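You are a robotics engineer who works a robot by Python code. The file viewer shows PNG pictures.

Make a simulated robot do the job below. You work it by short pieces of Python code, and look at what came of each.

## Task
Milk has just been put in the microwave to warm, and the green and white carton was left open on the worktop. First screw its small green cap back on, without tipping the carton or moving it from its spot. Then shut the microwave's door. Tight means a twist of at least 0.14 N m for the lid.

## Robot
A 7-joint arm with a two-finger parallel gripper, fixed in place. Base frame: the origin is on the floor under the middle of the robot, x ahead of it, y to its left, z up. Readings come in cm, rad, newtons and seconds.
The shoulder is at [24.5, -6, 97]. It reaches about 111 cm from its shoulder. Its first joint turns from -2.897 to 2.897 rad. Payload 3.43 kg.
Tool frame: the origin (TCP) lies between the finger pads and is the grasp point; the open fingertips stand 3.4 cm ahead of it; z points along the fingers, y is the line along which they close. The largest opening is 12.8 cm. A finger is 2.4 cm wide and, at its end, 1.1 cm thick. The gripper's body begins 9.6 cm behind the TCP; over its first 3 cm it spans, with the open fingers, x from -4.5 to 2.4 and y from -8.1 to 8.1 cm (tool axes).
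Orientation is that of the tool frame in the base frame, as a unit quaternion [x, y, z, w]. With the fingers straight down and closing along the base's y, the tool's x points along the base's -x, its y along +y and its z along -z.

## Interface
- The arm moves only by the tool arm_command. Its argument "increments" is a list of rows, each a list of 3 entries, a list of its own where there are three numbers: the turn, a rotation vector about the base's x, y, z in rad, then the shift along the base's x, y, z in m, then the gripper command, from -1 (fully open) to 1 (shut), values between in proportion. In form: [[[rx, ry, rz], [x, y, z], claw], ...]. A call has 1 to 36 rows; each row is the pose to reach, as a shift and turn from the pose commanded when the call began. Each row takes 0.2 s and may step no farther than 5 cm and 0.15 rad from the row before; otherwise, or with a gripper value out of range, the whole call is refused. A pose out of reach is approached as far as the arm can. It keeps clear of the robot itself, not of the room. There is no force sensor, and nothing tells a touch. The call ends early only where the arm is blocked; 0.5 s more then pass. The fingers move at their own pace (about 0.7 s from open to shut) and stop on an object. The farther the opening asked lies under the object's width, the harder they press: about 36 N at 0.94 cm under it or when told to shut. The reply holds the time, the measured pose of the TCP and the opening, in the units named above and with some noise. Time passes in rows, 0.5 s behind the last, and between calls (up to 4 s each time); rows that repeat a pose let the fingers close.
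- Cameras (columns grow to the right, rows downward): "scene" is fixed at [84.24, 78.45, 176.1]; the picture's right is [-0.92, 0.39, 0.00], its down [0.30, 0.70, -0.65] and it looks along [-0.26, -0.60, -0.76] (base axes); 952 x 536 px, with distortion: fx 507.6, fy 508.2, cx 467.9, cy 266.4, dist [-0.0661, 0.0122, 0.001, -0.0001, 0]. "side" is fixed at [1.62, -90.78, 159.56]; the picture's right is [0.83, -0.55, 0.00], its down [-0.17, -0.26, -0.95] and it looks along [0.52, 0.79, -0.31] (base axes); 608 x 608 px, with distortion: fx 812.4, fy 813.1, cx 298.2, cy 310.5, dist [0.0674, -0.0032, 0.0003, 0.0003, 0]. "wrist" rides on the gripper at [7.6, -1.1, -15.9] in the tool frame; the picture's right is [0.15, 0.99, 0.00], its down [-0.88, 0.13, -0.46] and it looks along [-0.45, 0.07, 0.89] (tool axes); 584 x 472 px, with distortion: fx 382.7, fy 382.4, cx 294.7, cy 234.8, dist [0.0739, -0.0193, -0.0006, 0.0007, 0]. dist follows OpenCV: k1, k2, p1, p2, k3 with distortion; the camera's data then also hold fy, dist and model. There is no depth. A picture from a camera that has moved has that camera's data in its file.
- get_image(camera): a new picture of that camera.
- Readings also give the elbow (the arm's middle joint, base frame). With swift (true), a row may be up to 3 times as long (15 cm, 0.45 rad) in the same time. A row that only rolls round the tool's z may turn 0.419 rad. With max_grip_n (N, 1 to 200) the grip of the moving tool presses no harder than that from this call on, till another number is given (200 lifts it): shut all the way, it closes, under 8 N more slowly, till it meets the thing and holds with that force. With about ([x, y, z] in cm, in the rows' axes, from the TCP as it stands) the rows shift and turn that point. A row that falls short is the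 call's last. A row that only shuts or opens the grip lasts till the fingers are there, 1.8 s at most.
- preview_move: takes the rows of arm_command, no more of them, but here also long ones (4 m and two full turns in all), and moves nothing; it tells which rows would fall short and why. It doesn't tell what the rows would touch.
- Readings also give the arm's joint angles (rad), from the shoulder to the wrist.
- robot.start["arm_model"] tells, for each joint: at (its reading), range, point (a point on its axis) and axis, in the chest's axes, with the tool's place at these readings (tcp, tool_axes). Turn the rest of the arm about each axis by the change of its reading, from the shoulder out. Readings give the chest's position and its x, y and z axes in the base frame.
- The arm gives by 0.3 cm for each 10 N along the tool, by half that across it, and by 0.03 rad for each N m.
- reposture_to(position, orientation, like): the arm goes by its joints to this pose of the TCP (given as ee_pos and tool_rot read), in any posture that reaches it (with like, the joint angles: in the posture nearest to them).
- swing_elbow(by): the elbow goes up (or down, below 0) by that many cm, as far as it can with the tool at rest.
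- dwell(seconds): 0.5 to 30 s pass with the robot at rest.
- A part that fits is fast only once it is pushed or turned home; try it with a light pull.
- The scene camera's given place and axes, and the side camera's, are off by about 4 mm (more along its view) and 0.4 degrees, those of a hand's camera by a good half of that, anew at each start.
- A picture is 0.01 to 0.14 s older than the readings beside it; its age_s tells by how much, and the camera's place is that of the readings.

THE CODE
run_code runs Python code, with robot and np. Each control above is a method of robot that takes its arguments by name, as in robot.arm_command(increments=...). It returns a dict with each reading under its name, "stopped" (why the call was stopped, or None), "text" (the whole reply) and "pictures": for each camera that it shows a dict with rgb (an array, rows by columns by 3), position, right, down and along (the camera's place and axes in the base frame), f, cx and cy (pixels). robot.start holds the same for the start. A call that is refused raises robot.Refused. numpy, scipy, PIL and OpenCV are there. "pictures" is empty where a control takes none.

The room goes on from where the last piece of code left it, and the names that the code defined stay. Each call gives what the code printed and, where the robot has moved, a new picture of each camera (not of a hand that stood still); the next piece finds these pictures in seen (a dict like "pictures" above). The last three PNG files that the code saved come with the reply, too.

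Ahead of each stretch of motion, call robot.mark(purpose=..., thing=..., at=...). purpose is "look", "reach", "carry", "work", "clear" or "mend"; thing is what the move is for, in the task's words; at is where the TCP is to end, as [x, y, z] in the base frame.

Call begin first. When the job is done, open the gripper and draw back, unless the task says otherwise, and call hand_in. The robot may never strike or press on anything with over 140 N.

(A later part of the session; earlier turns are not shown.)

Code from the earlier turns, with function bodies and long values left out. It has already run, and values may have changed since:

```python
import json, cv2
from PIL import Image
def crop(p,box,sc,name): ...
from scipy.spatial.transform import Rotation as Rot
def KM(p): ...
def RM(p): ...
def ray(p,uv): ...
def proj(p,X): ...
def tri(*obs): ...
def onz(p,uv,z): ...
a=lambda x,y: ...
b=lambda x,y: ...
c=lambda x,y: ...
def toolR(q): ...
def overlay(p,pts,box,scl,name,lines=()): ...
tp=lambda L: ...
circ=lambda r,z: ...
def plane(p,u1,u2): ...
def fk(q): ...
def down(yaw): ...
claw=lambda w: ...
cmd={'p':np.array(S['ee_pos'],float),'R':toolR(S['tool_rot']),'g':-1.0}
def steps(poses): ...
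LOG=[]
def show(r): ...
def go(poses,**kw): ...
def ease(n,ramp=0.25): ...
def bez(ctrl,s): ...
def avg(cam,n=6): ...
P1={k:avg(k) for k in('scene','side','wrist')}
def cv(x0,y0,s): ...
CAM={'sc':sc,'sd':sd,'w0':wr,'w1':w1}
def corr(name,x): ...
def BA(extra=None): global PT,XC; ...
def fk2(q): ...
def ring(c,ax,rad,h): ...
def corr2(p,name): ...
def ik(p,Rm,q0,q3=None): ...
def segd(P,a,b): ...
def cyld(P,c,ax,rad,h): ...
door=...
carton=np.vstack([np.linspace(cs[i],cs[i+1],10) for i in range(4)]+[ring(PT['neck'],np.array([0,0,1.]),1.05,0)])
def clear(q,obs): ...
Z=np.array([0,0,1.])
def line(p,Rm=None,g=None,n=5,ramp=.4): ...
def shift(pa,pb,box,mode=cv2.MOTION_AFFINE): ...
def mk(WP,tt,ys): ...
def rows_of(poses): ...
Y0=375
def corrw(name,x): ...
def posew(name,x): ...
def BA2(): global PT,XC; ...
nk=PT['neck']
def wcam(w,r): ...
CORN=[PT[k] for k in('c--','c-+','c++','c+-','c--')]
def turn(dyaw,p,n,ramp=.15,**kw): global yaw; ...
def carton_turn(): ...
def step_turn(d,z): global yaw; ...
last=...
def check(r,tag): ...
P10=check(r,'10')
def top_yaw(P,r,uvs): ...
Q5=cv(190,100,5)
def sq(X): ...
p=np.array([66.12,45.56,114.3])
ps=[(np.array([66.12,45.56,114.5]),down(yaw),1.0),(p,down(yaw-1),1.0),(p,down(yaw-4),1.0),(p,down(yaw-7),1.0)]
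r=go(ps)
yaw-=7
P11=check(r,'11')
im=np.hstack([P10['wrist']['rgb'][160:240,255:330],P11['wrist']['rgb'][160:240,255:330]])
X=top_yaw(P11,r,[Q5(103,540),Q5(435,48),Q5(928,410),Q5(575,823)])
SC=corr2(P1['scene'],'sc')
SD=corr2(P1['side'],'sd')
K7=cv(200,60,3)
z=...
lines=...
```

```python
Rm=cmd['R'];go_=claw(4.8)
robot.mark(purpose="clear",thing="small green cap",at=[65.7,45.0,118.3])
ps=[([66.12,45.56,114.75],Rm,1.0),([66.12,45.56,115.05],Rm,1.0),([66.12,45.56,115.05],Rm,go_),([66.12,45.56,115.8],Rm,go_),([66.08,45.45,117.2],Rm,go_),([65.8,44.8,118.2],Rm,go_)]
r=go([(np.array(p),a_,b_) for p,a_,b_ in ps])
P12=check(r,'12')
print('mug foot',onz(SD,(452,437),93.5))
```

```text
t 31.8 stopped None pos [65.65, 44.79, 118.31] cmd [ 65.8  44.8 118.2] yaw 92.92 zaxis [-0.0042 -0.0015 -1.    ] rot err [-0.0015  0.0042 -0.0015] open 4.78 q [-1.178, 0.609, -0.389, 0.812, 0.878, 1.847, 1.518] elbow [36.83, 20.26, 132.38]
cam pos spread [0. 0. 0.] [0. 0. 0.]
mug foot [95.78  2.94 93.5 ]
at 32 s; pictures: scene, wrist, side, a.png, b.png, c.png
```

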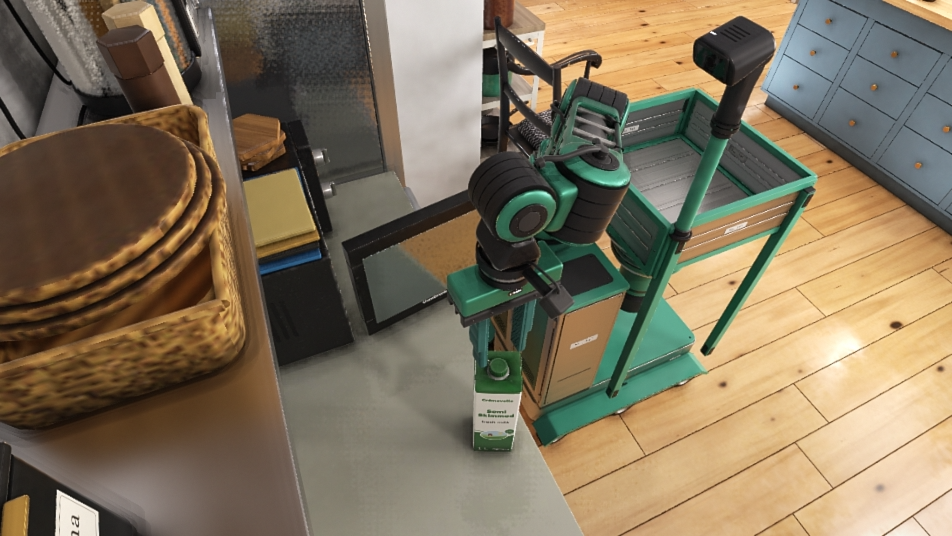

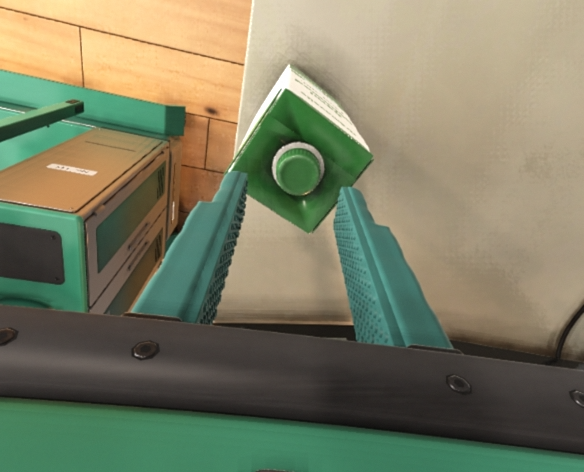

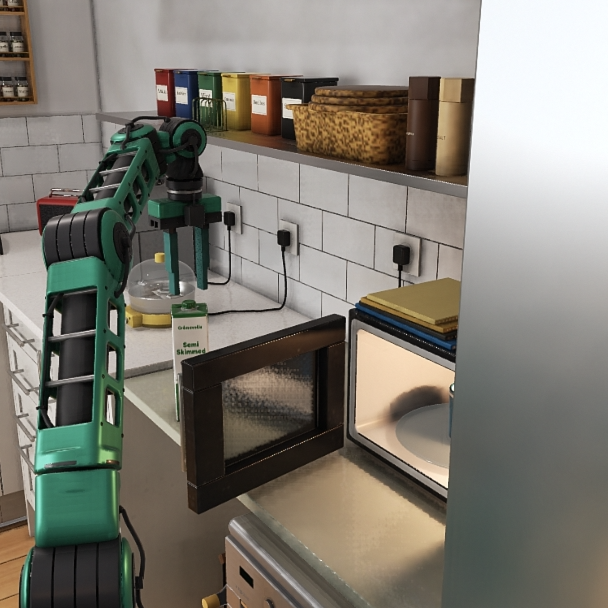

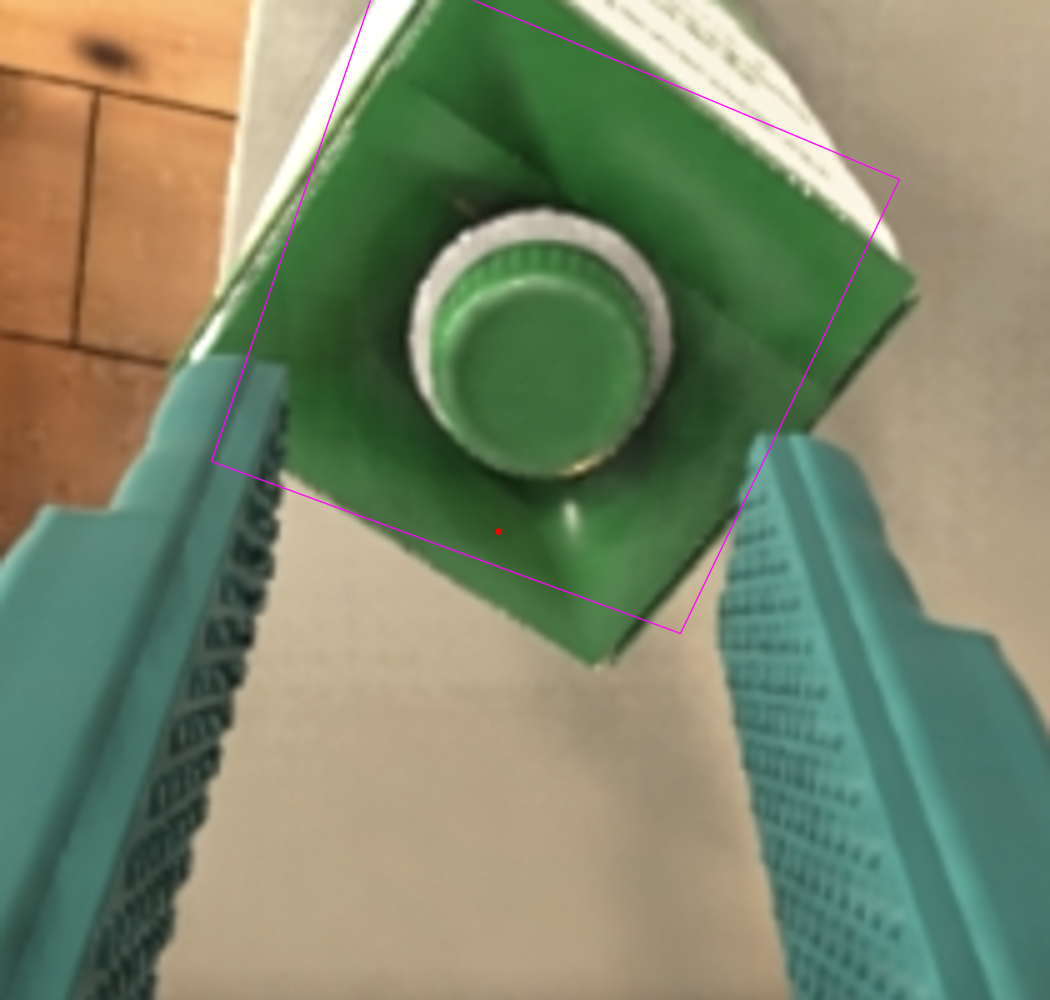

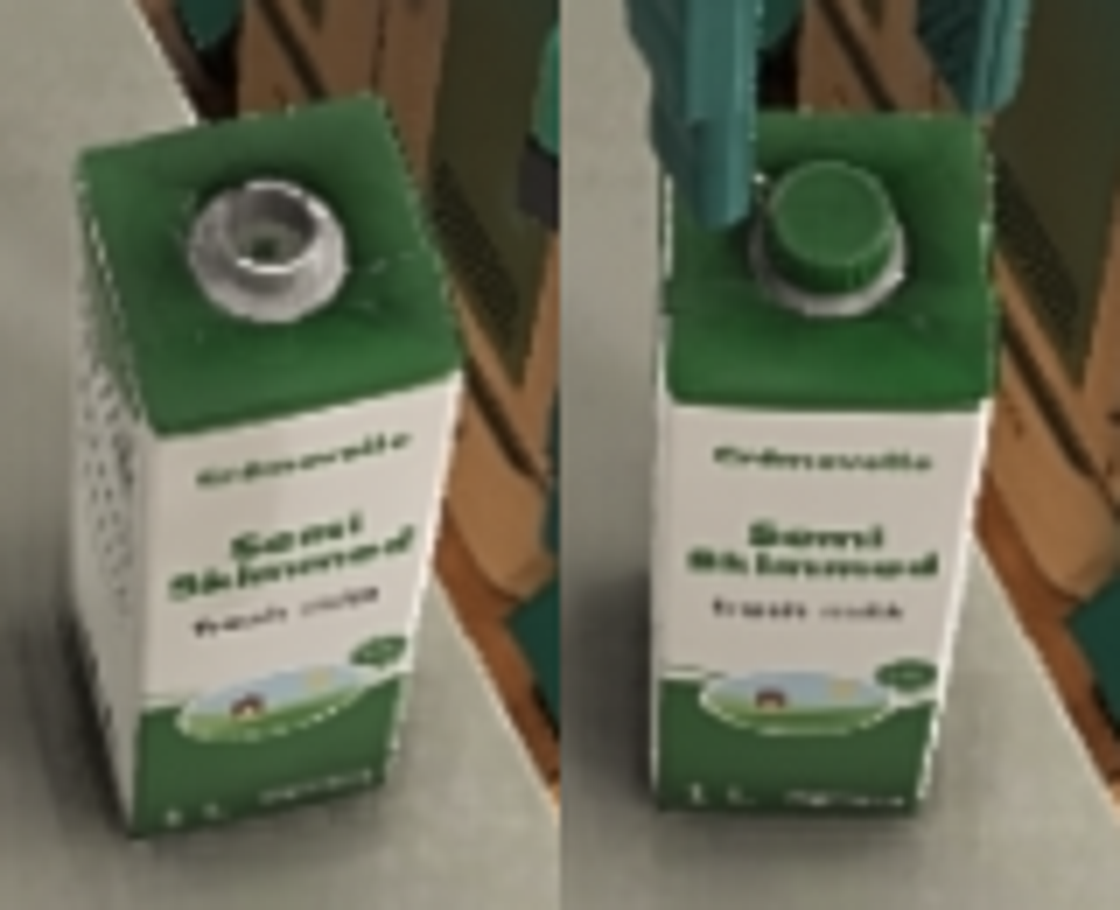

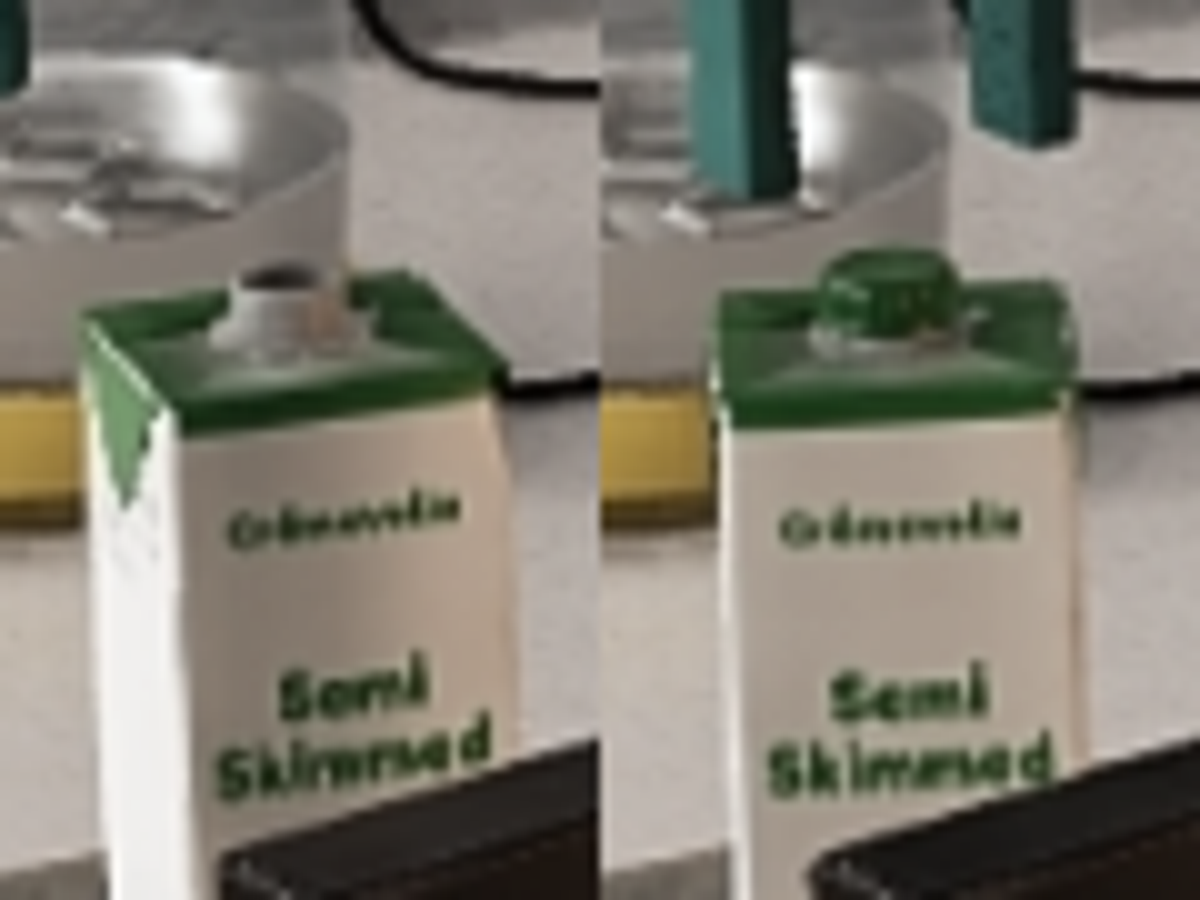

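```python
H=np.array([80.65,17.95]);RAD=26.;ZC=112.9;TILT=15
def doorpose(th,off=0.):
    t=np.radians(th);u=np.array([np.cos(t),np.sin(t),0]);n=np.array([np.sin(t),-np.cos(t),0])  # n: outward
    Rm=down(th-90)@Rot.from_rotvec([0,-np.radians(TILT),0]).as_matrix()
    c=np.r_[H,ZC]+RAD*u+off*n
    return c-Rm@[-1.2,0,3.4],Rm
pA,RA=doorpose(190,2.0);print(pA,RA[:,2],doorpose(270)[0],doorpose(270)[1][:,2])
rv=Rot.from_matrix(RA@cmd['R'].T).as_rotvec();GC=claw(0.4)
pr=[(bez([cmd['p'],[62,36,119],pA+[-.5,8,1],pA],s),Rot.from_rotvec(rv*s).as_matrix()@cmd['R'],cmd['g']+(GC-cmd['g'])*min(1,s*1.5)) for s in ease(12,.3)]
def arc(n,th1):
    L=2.0+RAD*np.radians(th1-190);out=[]
    t=(np.arange(n)+.5)/n;v=np.minimum(1,np.minimum(.2+t/.25,.1+(1-t)/.3));ss=np.cumsum(v)/v.sum()
    for s in ss*L:
        p,Rm=doorpose(190,2-s) if s<2 else doorpose(190+np.degrees((s-2)/RAD));out.append((p,Rm,GC))
    return out
pa=arc(22,266)
print(steps(pr+pa),robot.preview_move(increments=rows_of(pr+pa+[doorpose(271)+(GC,)]))['text'])
q=np.array(r['joint angles'])
for i,(p,Rm,g) in enumerate(pr+pa):
    q,e=ik(p,Rm,q)
    if i%2==1:print(i,p.round(1),q.round(2),round(e,2),fk2(q)[2][3].round(0),min(clear(q,door).values()),min(clear(q,carton).values()))
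```

```text
[ 54.34361681  17.41288019 115.87356496] [ 0.04494346 -0.254887   -0.96592583] [ 78.61090426  -8.05       115.87356496] [ 2.58819045e-01 -3.16961915e-17 -9.65925826e-01]
(np.float64(3.86), 0.08) every row is in reach
1 [ 65.   43.  118.3] [-1.2   0.56 -0.4   0.9   0.9   1.81  1.49] 0.0 [ 38.  19. 133.] 11.0 14.6
3 [ 62.1  37.6 118.3] [-1.29  0.42 -0.44  1.14  0.93  1.71  1.44] 0.0 [ 34.  15. 137.] 14.3 15.8
5 [ 58.5  30.8 117.7] [-1.49  0.26 -0.6   1.4   0.95  1.62  1.41] 0.0 [ 30.   9. 140.] 17.7 18.0
7 [ 55.5  24.2 116.8] [-1.83  0.19 -0.93  1.58  1.13  1.57  1.21] 0.0 [ 27.   5. 141.] 15.1 21.1
9 [ 54.4  19.  116.1] [-2.01  0.14 -1.08  1.68  1.35  1.5   0.98] 0.0 [ 26.   3. 142.] 11.8 24.0
11 [ 54.3  17.4 115.9] [-2.04  0.12 -1.1   1.71  1.41  1.47  0.92] 0.0 [ 27.   2. 142.] 10.9 24.9
13 [ 54.6  15.9 115.9] [-2.06  0.08 -1.11  1.72  1.46  1.44  0.89] 0.0 [ 27.   1. 142.] 10.2 26.0
15 [ 55.1  12.8 115.9] [-2.86  0.23 -2.18  1.87  0.68  1.48  1.28] 0.0 [ 19.  -0. 142.] 9.2 28.5
17 [ 56.2   8.8 115.9] [-2.86  0.32 -2.39  1.94  0.34  1.43  1.25] 0.0 [ 16.  -0. 141.] 8.9 31.9
19 [ 58.    5.  115.9] [-2.84  0.35 -2.5   1.97  0.24  1.36  1.06] 0.0 [ 15.   0. 141.] 9.1 35.2
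21 [ 60.3   1.6 115.9] [-2.76  0.35 -2.57  1.98  0.12  1.3   0.88] 0.0 [ 16.   1. 141.] 10.5 38.2
23 [ 63.2  -1.4 115.9] [-2.59  0.34 -2.57  1.97 -0.07  1.24  0.74] 0.0 [ 17.   2. 141.] 12.7 40.9
25 [ 66.5  -4.  115.9] [-2.51  0.28 -2.56  1.93 -0.12  1.2   0.55] 0.0 [ 20.   1. 142.] 15.0 43.2
27 [ 70.2  -5.9 115.9] [-2.45  0.2  -2.54  1.87 -0.12  1.17  0.37] 0.0 [ 24.  -1. 142.] 17.4 45.3
29 [ 73.5  -7.1 115.9] [-2.42  0.11 -2.51  1.8  -0.09  1.15  0.21] 0.0 [ 27.  -3. 142.] 19.1 46.8
31 [ 75.8  -7.7 115.9] [-2.41  0.05 -2.48  1.75 -0.05  1.15  0.1 ] 0.0 [ 29.  -5. 142.] 20.1 47.7
33 [ 76.8  -7.8 115.9] [-2.42  0.02 -2.47  1.73 -0.02  1.15  0.04] 0.0 [ 30.  -6. 142.] 20.5 48.1
at 32 s; pictures: scene, wrist, side
```

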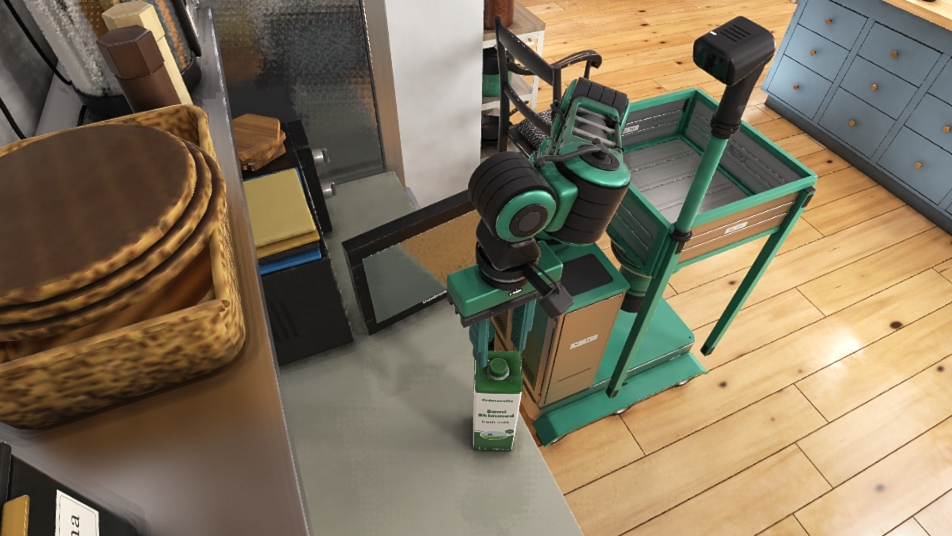

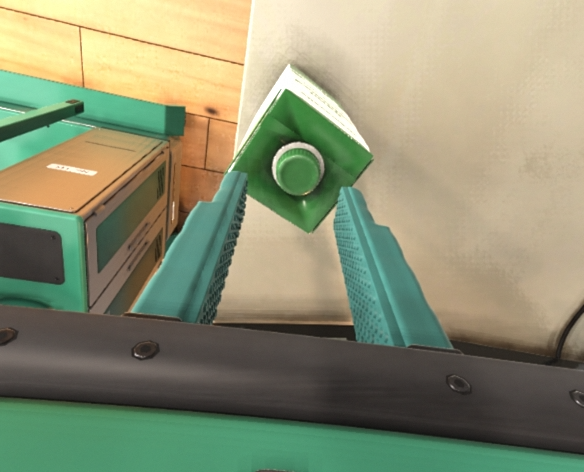

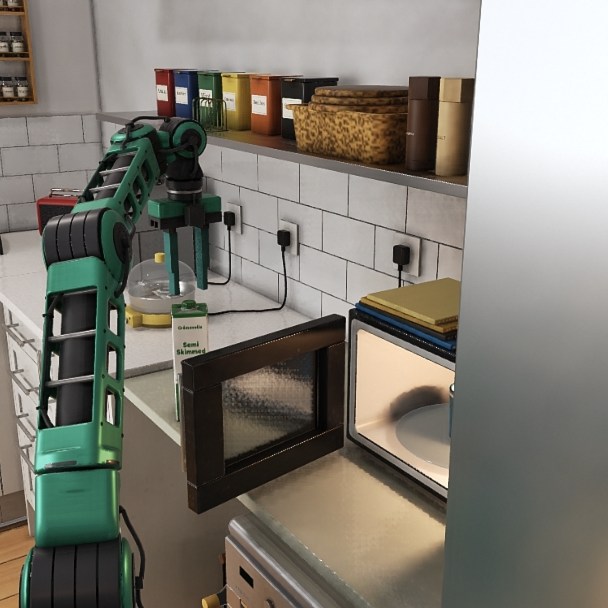

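```python
SH=np.array([25.8,-6.])
TIP=np.array([[sx*1.2,sy*1.3,3.4] for sx in(-1,1) for sy in(-1,1)])
def doorpose(th,off=0.,tilt=None,rad=None):
    tilt=TILT if tilt is None else tilt;rad=RAD if rad is None else rad
    t=np.radians(th);u=np.array([np.cos(t),np.sin(t),0]);n=np.array([np.sin(t),-np.cos(t),0])
    c=np.r_[H,ZC]+rad*u+off*n;a=c[:2]-SH;a=np.r_[a/np.linalg.norm(a),0]
    Rm=Rot.from_rotvec(np.cross(a,Z)*np.radians(tilt)).as_matrix()@down(th-90)
    return c-Rm@[-1.2,0,3.4],Rm
def plan(tilt,rad,lead=1.5):
    global TILT,RAD
    TILT,RAD=tilt,rad
    pA,RA=doorpose(190,2.0);rv=Rot.from_matrix(RA@cmd['R'].T).as_rotvec()
    pr=[(bez([cmd['p'],[62,36,119],pA+[-.5,8,1],pA],s),Rot.from_rotvec(rv*min(1,s*lead)).as_matrix()@cmd['R'],cmd['g']+(GC-cmd['g'])*min(1,s*1.5)) for s in ease(12,.3)]
    return pr,arc(22,266)
for tilt,rad,lead in((0,25,1),(15,25,1),(15,25,2),(25,25,2),(10,22,2)):
    pr,pa=plan(tilt,rad,lead);q=np.array(r['joint angles']);Q=[q]
    for p,Rm,g in pr+pa:
        q,e=ik(p,Rm,q);Q.append(q)
    Q=np.array(Q);print(tilt,rad,lead,'travel',np.abs(np.diff(Q,axis=0)).sum(0).round(1),'max step',np.abs(np.diff(Q,axis=0)).max().round(2),Q[12].round(2),Q[-1].round(2),robot.preview_move(increments=rows_of(pr+pa+[doorpose(271)+(GC,)]))['text'])
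for tilt in(15,25):
  for th0 in(190,):
    pr,pa=plan(tilt,25);pA,RA=pr[-1][:2]
    qA,e=ik(pA,RA,np.array([-.65,-.2,0,1.9,0,1.2,2.]),0.);print('clean',qA.round(2),e)
    q=qA;Q=[q]
    for p,Rm,g in pa:
        q,e=ik(p,Rm,q);Q.append(q)
    Q=np.array(Q);print('  arc travel',np.abs(np.diff(Q,axis=0)).sum(0).round(1),Q[-1].round(2))
    q0=np.array(r['joint angles'])
    for s in np.linspace(0,1,9):
        f=fk2(q0+(qA-q0)*s);print('  ',s,(f[0]+3.4*f[1][:,2]).round(1),f[1][:,2].round(2))
```

```text
0 25 1 travel [3.8 0.9 4.5 1.3 1.4 0.7 2.2] max step 0.62 [0.81 0.3  2.06 1.74 1.47 1.29 1.2 ] [ 0.2   0.19  0.35  1.46  0.72  1.47 -0.5 ] every row is in reach
15 25 1 travel [2.8 1.  3.7 1.5 1.1 1.  2.6] max step 0.7 [0.87 0.55 2.46 1.93 1.47 0.99 1.54] [ 1.19  0.37  1.76  1.64  1.14  1.01 -0.53] every row is in reach
15 25 2 travel [1.5 1.4 1.7 1.6 1.7 0.7 3.2] max step 0.53 [-0.39 -0.34  0.16  2.01 -0.18  1.19  2.12] [ 0.22 -0.02  0.2   1.73 -0.01  1.15  0.06] every row is in reach
25 25 2 travel [1.3 1.5 1.5 1.6 1.7 1.  3.1] max step 0.5 [-0.49 -0.45  0.1   2.13 -0.1   1.01  2.07] [ 0.03 -0.11  0.01  1.88 -0.    0.93  0.05] would fall short: row 13, 14, 15, 16, 17, 18, 19, 20, 21, 22 (row 13: joint 3, 5 at its end (1 is at the shoulder); short by 0.7 cm and 0.0 rad; another posture of the arm reaches the last pose)
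10 22 2 travel [2.8 1.  3.6 1.3 1.4 0.9 2.6] max step 0.67 [0.85 0.45 2.24 1.81 1.42 1.08 1.39] [ 0.94  0.28  1.45  1.56  1.08  1.16 -0.53] every row is in reach
clean [-0.69 -0.34  0.    2.01  0.07  1.19  2.02] 5.7235925087124115e-06
  arc travel [0.6 0.4 0.1 0.4 0.1 0.1 2. ] [-0.09 -0.02 -0.1   1.73  0.01  1.15  0.05]
   0.0 [ 65.7  44.8 115. ] [-0.  0. -1.]
   0.125 [ 67.4  39.3 116.3] [ 0.   -0.01 -1.  ]
   0.25 [ 68.1  34.2 117.1] [ 0.02 -0.02 -1.  ]
   0.375 [ 67.9  29.8 117.5] [ 0.04 -0.01 -1.  ]
   0.5 [ 66.8  25.9 117.5] [ 0.07  0.01 -1.  ]
   0.625 [ 64.9  22.7 117.1] [ 0.11  0.04 -0.99]
   0.75 [ 62.3  20.2 116.2] [ 0.14  0.07 -0.99]
   0.875 [ 59.1  18.2 114.9] [ 0.18  0.11 -0.98]
   1.0 [ 55.5  16.7 113. ] [ 0.21  0.15 -0.97]
clean [-0.71 -0.44  0.    2.13  0.08  1.01  2.02] 1.01131251263642e-05
  arc travel [0.5 0.4 0.2 0.3 0.2 0.1 2. ] [-0.2  -0.12 -0.18  1.88  0.06  0.93  0.03]
   0.0 [ 65.7  44.8 115. ] [-0.  0. -1.]
   0.125 [ 67.7  38.9 116.6] [ 0.02 -0.01 -1.  ]
   0.25 [ 68.6  33.5 117.6] [ 0.06 -0.01 -1.  ]
   0.375 [ 68.5  28.9 118.1] [ 0.1   0.01 -0.99]
   0.5 [ 67.4  25.  118.1] [ 0.15  0.04 -0.99]
   0.625 [ 65.4  21.9 117.7] [ 0.2   0.08 -0.98]
   0.75 [ 62.7  19.6 116.7] [ 0.25  0.13 -0.96]
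   0.875 [ 59.3  17.9 115.2] [ 0.3   0.19 -0.94]
   1.0 [ 55.4  16.7 113.1] [ 0.34  0.25 -0.91]
at 32 s; pictures: scene, wrist, side
```

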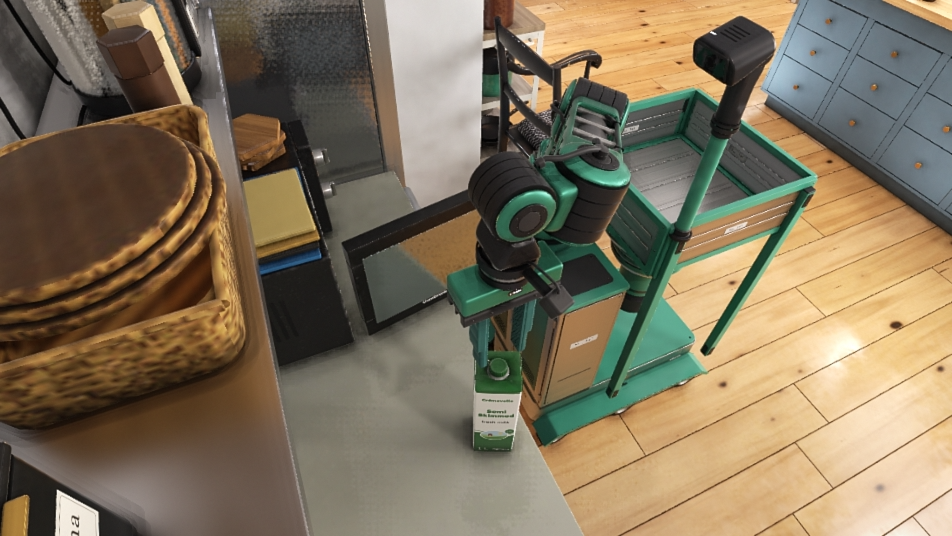

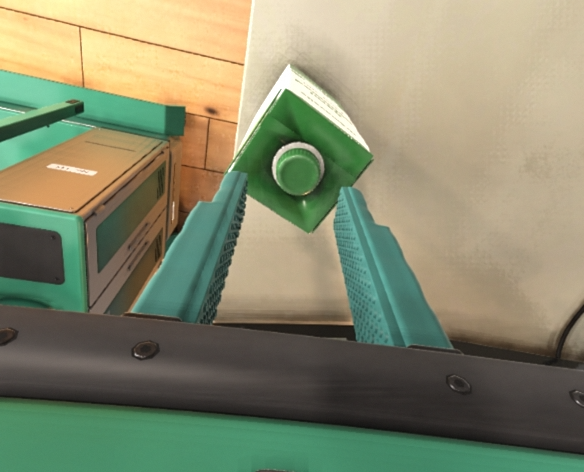

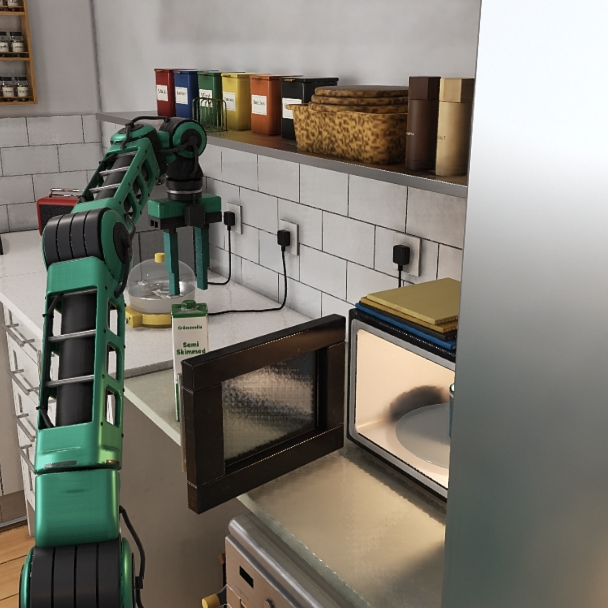

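```python
TILT,RAD=15,25
pA,RA=doorpose(190,4.5,rad=24);pA=pA+[0,0,.5]
qA,e=ik(pA,RA,np.array([-.65,-.2,0,1.9,0,1.2,2.]),0.);print(pA.round(2),qA.round(2))
q0=np.array(r['joint angles'])
fing=np.array([[sx*1.2,sy*yy,zz] for sx in(-1,1) for sy in(-1,1) for yy,zz in((2.4,3.4),(3.5,3.4),(4.4,0),(4.4,-4))])
obs=np.vstack([door,carton,[nk+[0,0,.3]]])
md=[]
for s in np.linspace(0,1,30):
    f=fk2(q0+(qA-q0)*s);F=f[0]+fing@f[1].T;md.append(np.linalg.norm(F[:,None]-obs[None],axis=2).min())
print(np.round(md,1))
assert min(md)>2
robot.mark(purpose="reach",thing="microwave's door",at=pA.round(1).tolist())
r=robot.reposture_to(position=pA.tolist(),orientation=Rot.from_matrix(RA).as_quat().tolist(),like=qA.tolist())
cmd.update(p=pA.copy(),R=RA);LOG.append(r);show(r)
```

```text
[ 55.32  18.84 116.83] [-0.74 -0.29  0.    1.97  0.07  1.19  2.06]
[ 2.9  3.4  3.9  4.8  5.4  6.2  7.   7.9  8.9  9.8 10.7 11.6 12.4 11.9
 11.1 10.3  9.6  9.   8.4  7.8  7.3  6.8  6.4  6.   5.6  5.3  5.1  4.8
  4.6  3.4]
t 35.1 stopped None pos [55.28, 18.84, 116.75] cmd [ 55.32  18.84 116.83] yaw 100.9 zaxis [ 0.2052  0.1616 -0.9653] rot err [ 0.0002 -0.0029  0.0009] open 4.78 q [-0.733, -0.29, 0.005, 1.967, 0.07, 1.192, 2.065] elbow [17.89, -12.45, 141.91]
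at 35 s; pictures: scene, wrist, side
```

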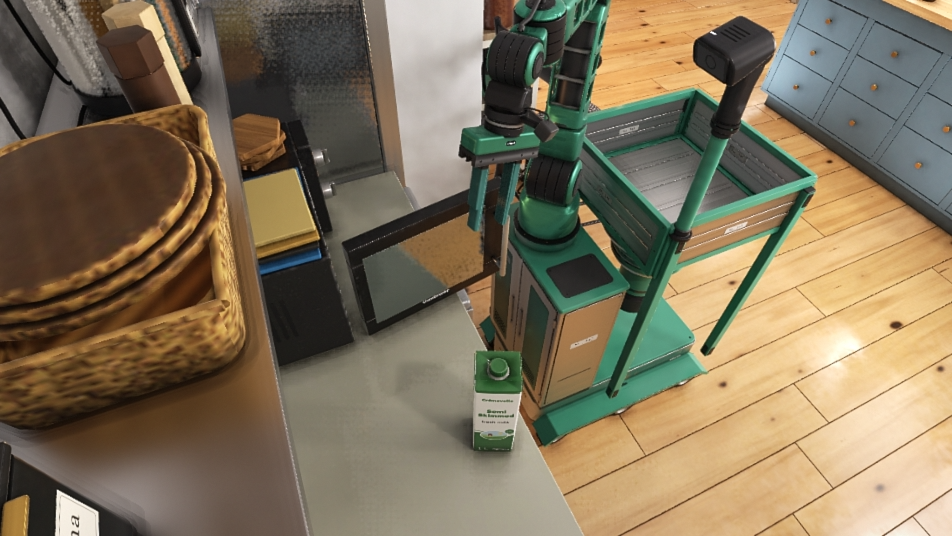

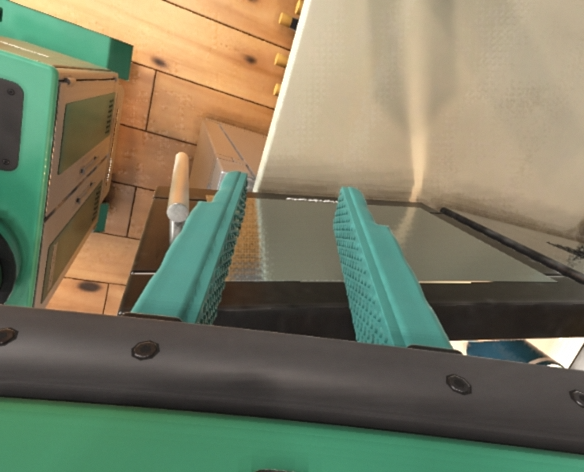

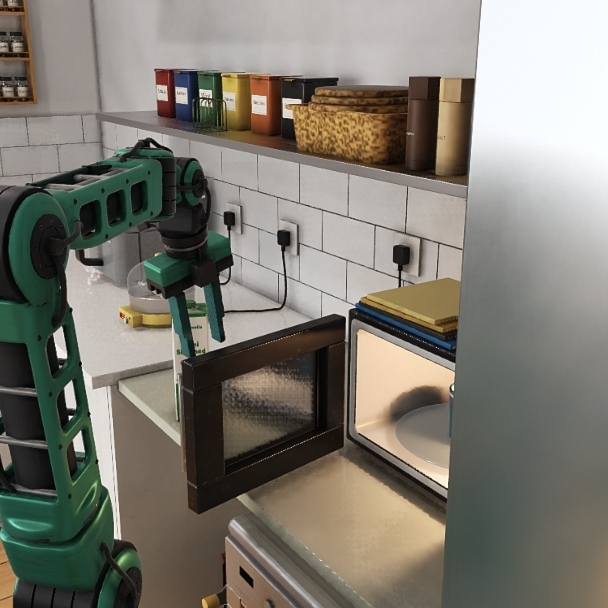

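```python
def arc(n,th1,d0=4.5):
    L=d0+RAD*np.radians(th1-190);out=[]
    t=(np.arange(n)+.5)/n;v=np.minimum(1,np.minimum(.2+t/.4,.08+(1-t)/.3));ss=np.cumsum(v)/v.sum()
    for s in ss*L:
        if s<d0:
            u=s/d0;p,Rm=doorpose(190,d0-s,rad=24+u);p=p+[0,0,.5*(1-u)]
        else:p,Rm=doorpose(190+np.degrees((s-d0)/RAD))
        out.append((p,Rm,GC))
    return out
pa=arc(24,267)
pv=robot.preview_move(increments=rows_of(pa+[doorpose(271.5)+(GC,)]))['text'];print(steps(pa),pv)
assert pv=='every row is in reach'
robot.mark(purpose="work",thing="microwave's door",at=doorpose(270)[0].round(1).tolist())
r=go(pa)
P13={k:avg(k,4) for k in('scene','side','wrist')}
crop(P13['scene'],(255,105,405,365),4,'a.png');crop(P13['wrist'],(0,60,584,380),2,'b.png');crop(P13['side'],(320,270,480,520),4,'c.png')
```

```text
(np.float64(2.12), 0.089) every row is in reach
t 40.3 stopped None pos [77.4, -7.06, 115.76] cmd [ 77.3   -6.94 115.87] yaw 177.03 zaxis [ 0.2519 -0.0024 -0.9678] rot err [0.002  0.0072 0.0022] open 0.34 q [-0.113, -0.003, -0.136, 1.716, -0.007, 1.161, 0.037] elbow [28.54, -6.0, 142.48]
cam pos spread [0. 0. 0.] [0. 0. 0.]
at 40 s; pictures: scene, wrist, side, a.png, b.png, c.png
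```

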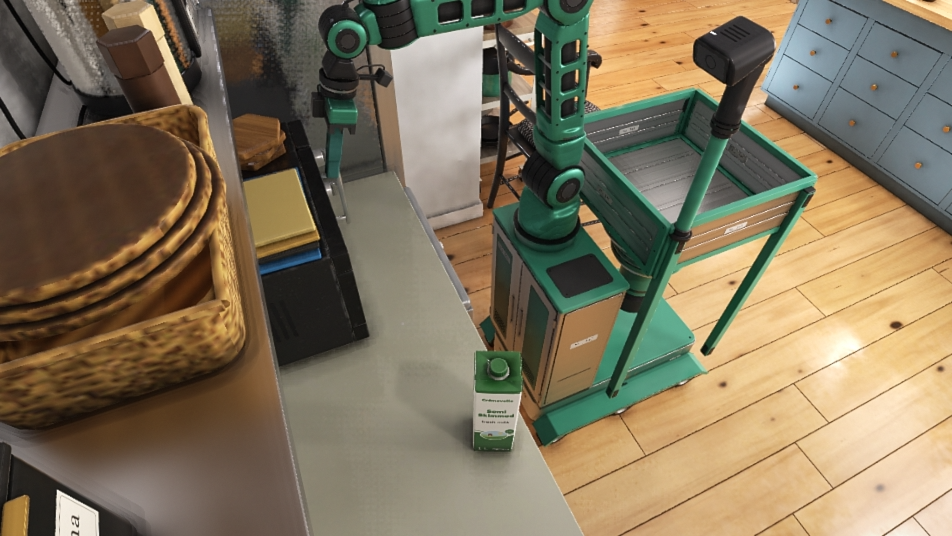

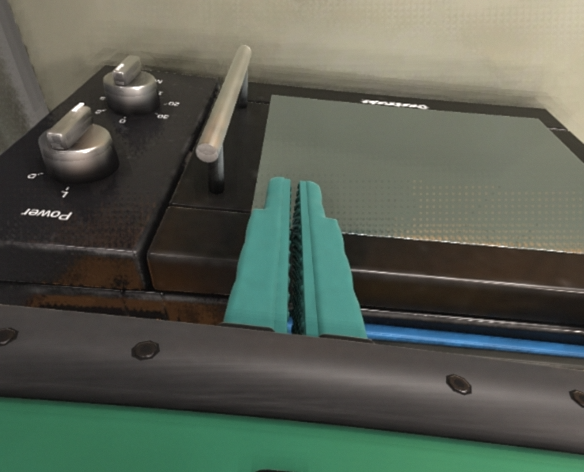

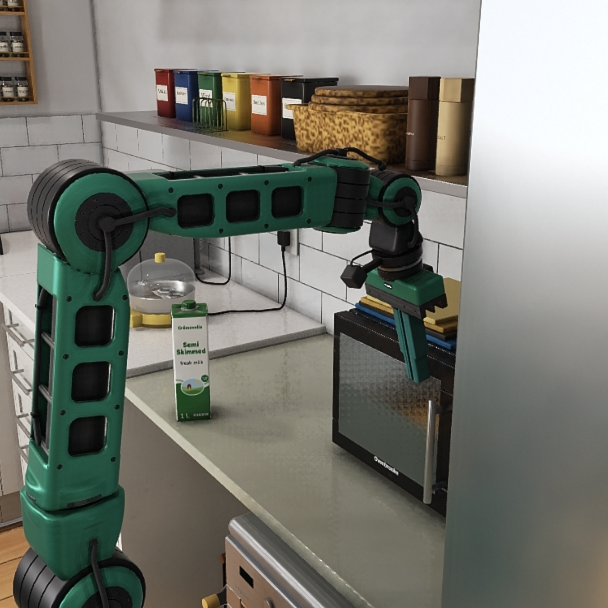

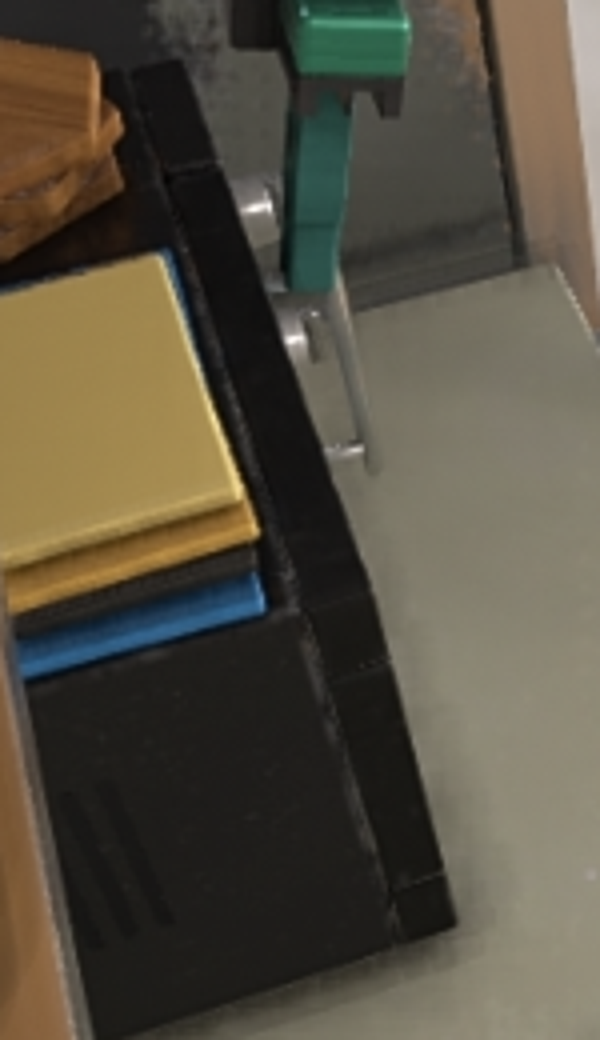

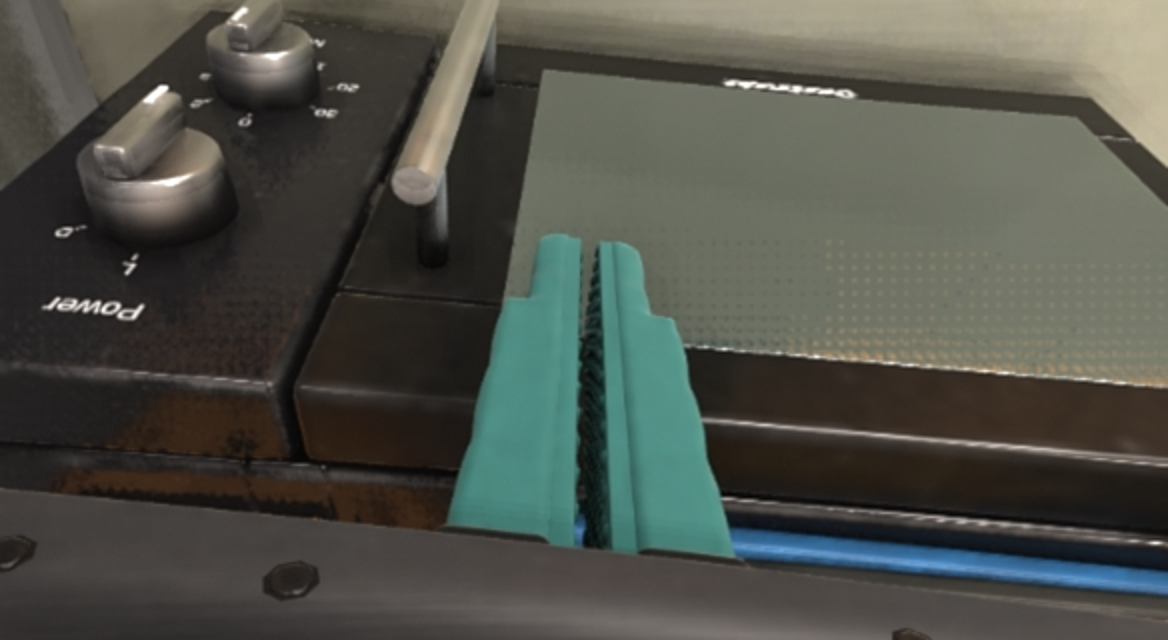

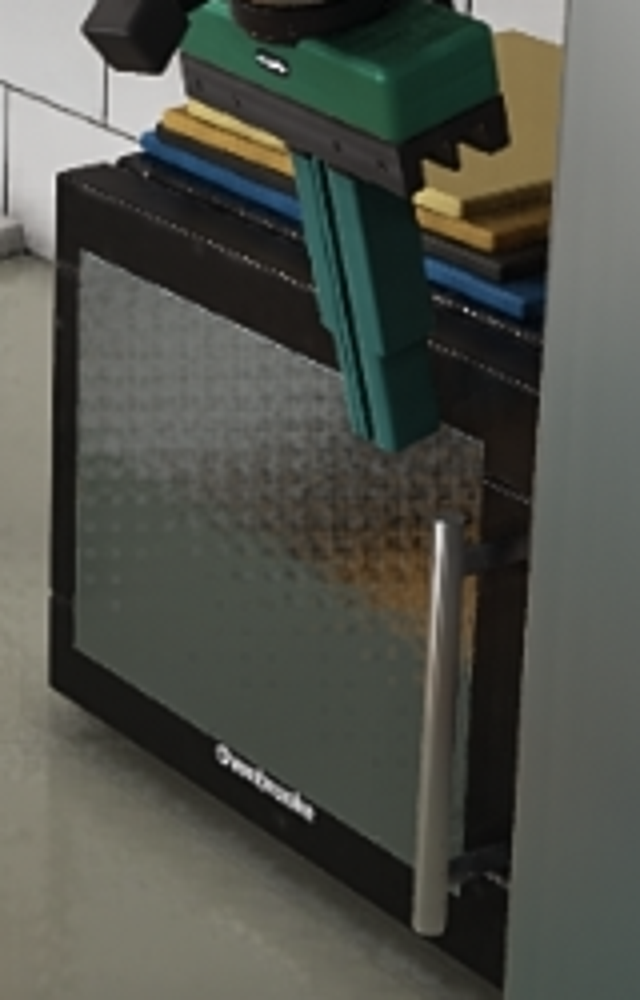

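```python
Cw=wcam(P13['wrist'],r);G2=cv(0,60,2)
for nm,uv in(('panel front edge',G2(20,366)),('panel front edge',G2(260,381)),('door front edge',G2(320,386)),('door front edge',G2(460,397)),('door front edge',G2(720,421)),('door front edge',G2(1150,463)),('panel back',G2(20,443)),('panel back',G2(280,460)),('door back',G2(330,463)),('door back',G2(440,470)),('door back',G2(740,495)),('door back',G2(1150,531))):
    print(nm,onz(Cw,uv,115.1))
T=np.array(r['ee_pos']);R=toolR(r['tool_rot']);print('tip',tp([-1.2,0,3.4]).round(2))
crop(P13['wrist'],(60,190,240,320),6,'a.png');crop(P13['wrist'],(130,30,290,150),7,'b.png')
```

```text
panel front edge [ 80.28 -20.52 115.1 ]
panel front edge [ 80.15 -14.86 115.1 ]
door front edge [ 80.16 -13.39 115.1 ]
door front edge [ 80.15  -9.86 115.1 ]
door front edge [ 80.25  -3.05 115.1 ]
door front edge [ 80.44   8.36 115.1 ]
panel back [ 83.27 -21.63 115.1 ]
panel back [ 83.24 -14.89 115.1 ]
door back [ 83.22 -13.53 115.1 ]
door back [ 83.18 -10.47 115.1 ]
door back [ 83.25  -1.84 115.1 ]
door back [ 83.28  10.01 115.1 ]
tip [ 79.42  -7.13 112.77]
at 40 s; pictures: a.png, b.png
```

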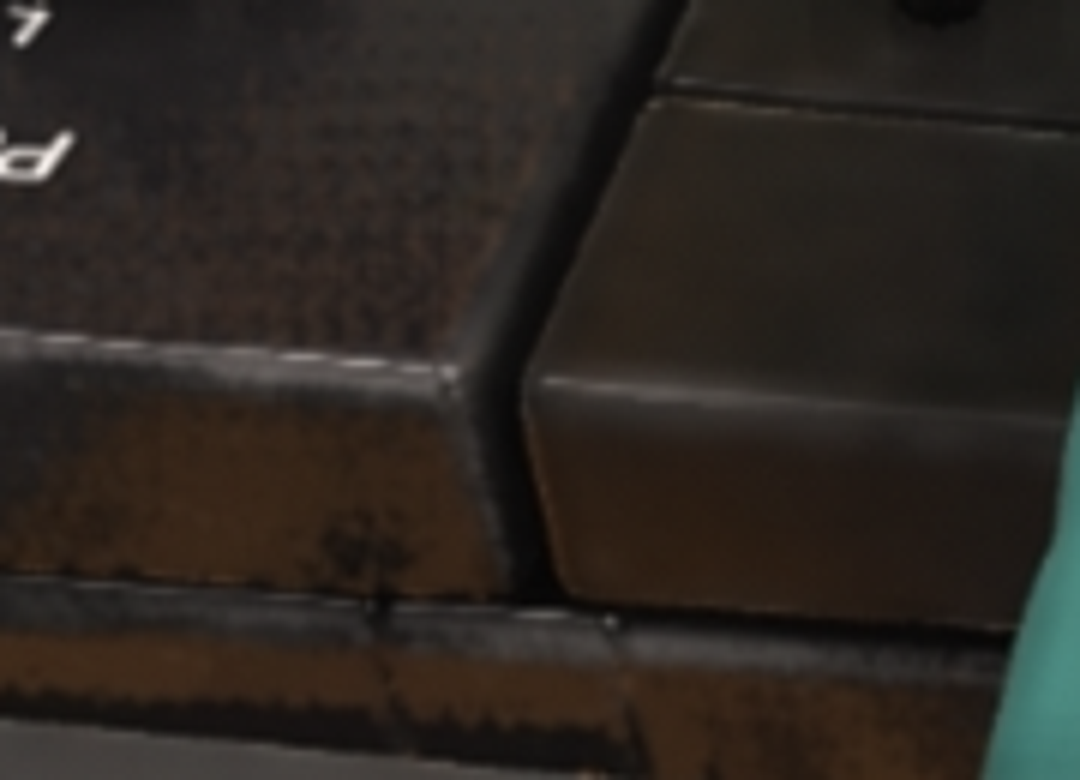

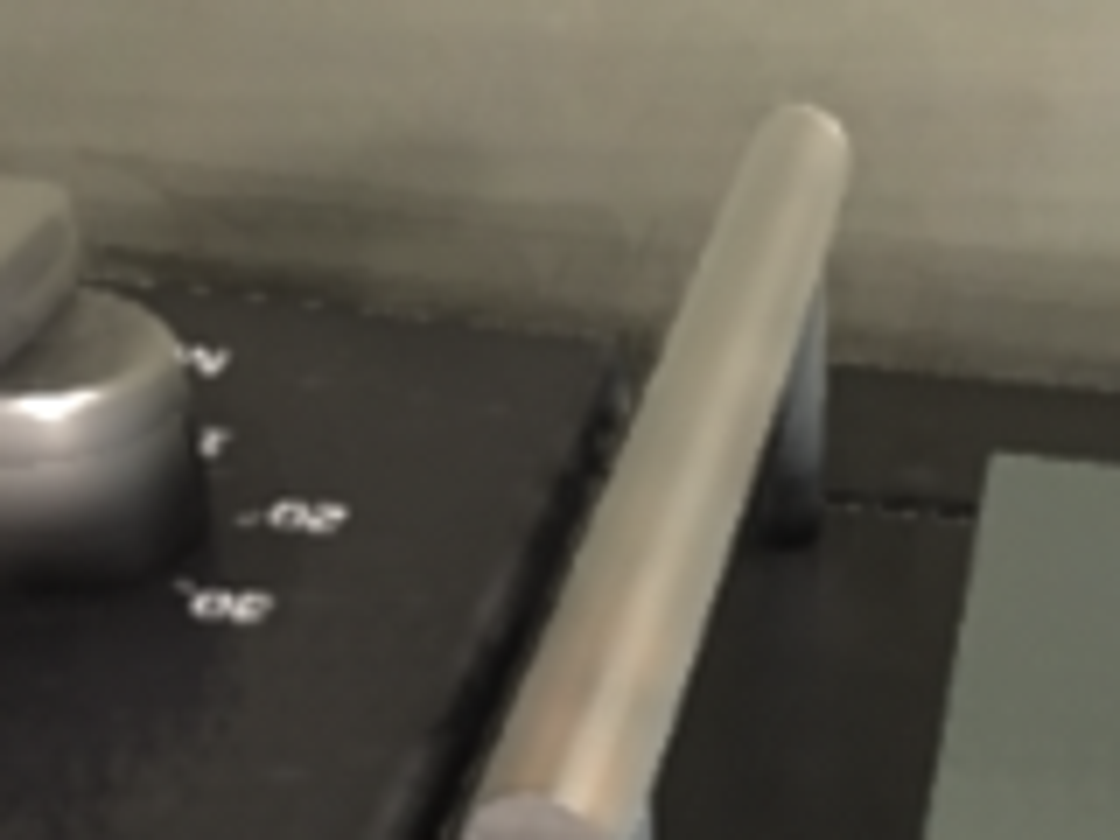

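```python
pe=np.array([64.,-6.,124.]);g0=cmd['g']
ps=[(bez([cmd['p'],cmd['p']+[-5,0,5],pe],s),cmd['R'],g0+(-1-g0)*np.clip((s-.2)/.7,0,1)) for s in ease(8,.35)]
pv=robot.preview_move(increments=rows_of(ps))['text'];print(steps(ps),pv)
assert pv=='every row is in reach'
robot.mark(purpose="clear",thing="microwave's door",at=pe.tolist())
r=go(ps)
P14={k:avg(k,4) for k in('scene','side','wrist')}
print('door in scene',shift(P13['scene'],P14['scene'],(315,215,375,345),cv2.MOTION_TRANSLATION)[:2],'door in side',shift(P13['side'],P14['side'],(400,440,445,515),cv2.MOTION_TRANSLATION)[:2])
print('carton in scene',shift(P12['scene'],P14['scene'],(472,385,522,452),cv2.MOTION_TRANSLATION)[:2],'boards/coasters',shift(P1['scene'],P14['scene'],(235,112,300,275),cv2.MOTION_TRANSLATION)[:2])
crop(P14['side'],(150,280,470,530),3,'a.png')
```

```text
(np.float64(3.07), 0.0) every row is in reach
t 42.2 stopped None pos [63.93, -6.06, 124.0] cmd [ 64.  -6. 124.] yaw 177.01 zaxis [ 2.617e-01 -7.000e-04 -9.651e-01] rot err [ 0.0038 -0.0031  0.0024] open 12.81 q [-0.087, -0.29, -0.031, 1.784, 0.14, 1.368, -0.033] elbow [15.51, -7.01, 141.87]
cam pos spread [0. 0. 0.] [0. 0. 0.]
door in scene (0.999, array([0.02, 0.03])) door in side (1.0, array([ 0.01, -0.02]))
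carton in scene (0.993, array([-0.03, -0.02])) boards/coasters (0.994, array([-0.04,  0.12]))
at 42 s; pictures: scene, wrist, side, a.png
```

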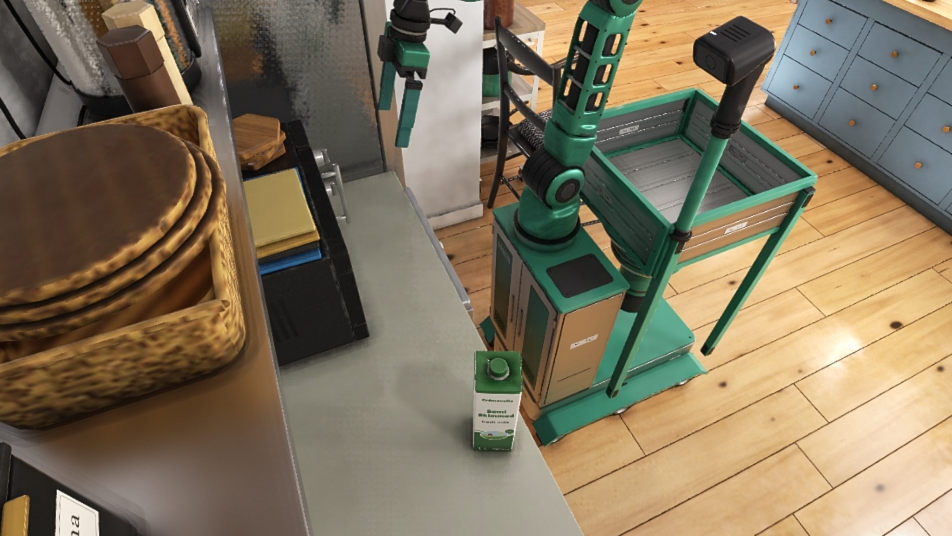

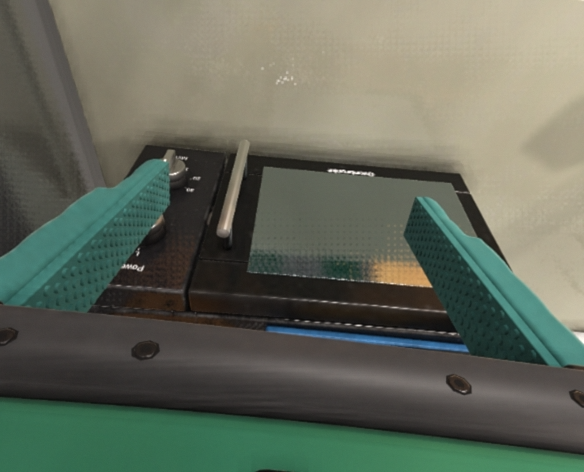

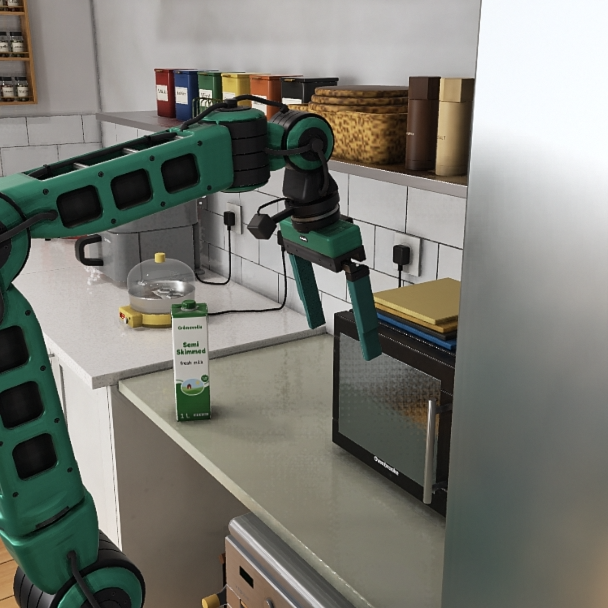

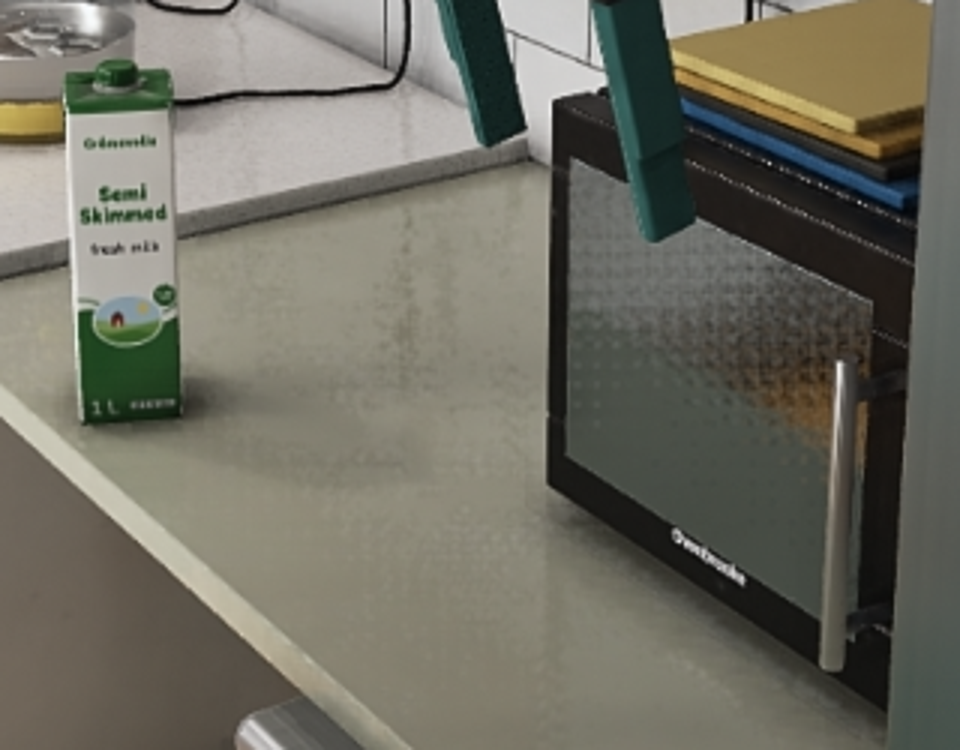

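Request:
hand_in()

```text
Handed in.
```

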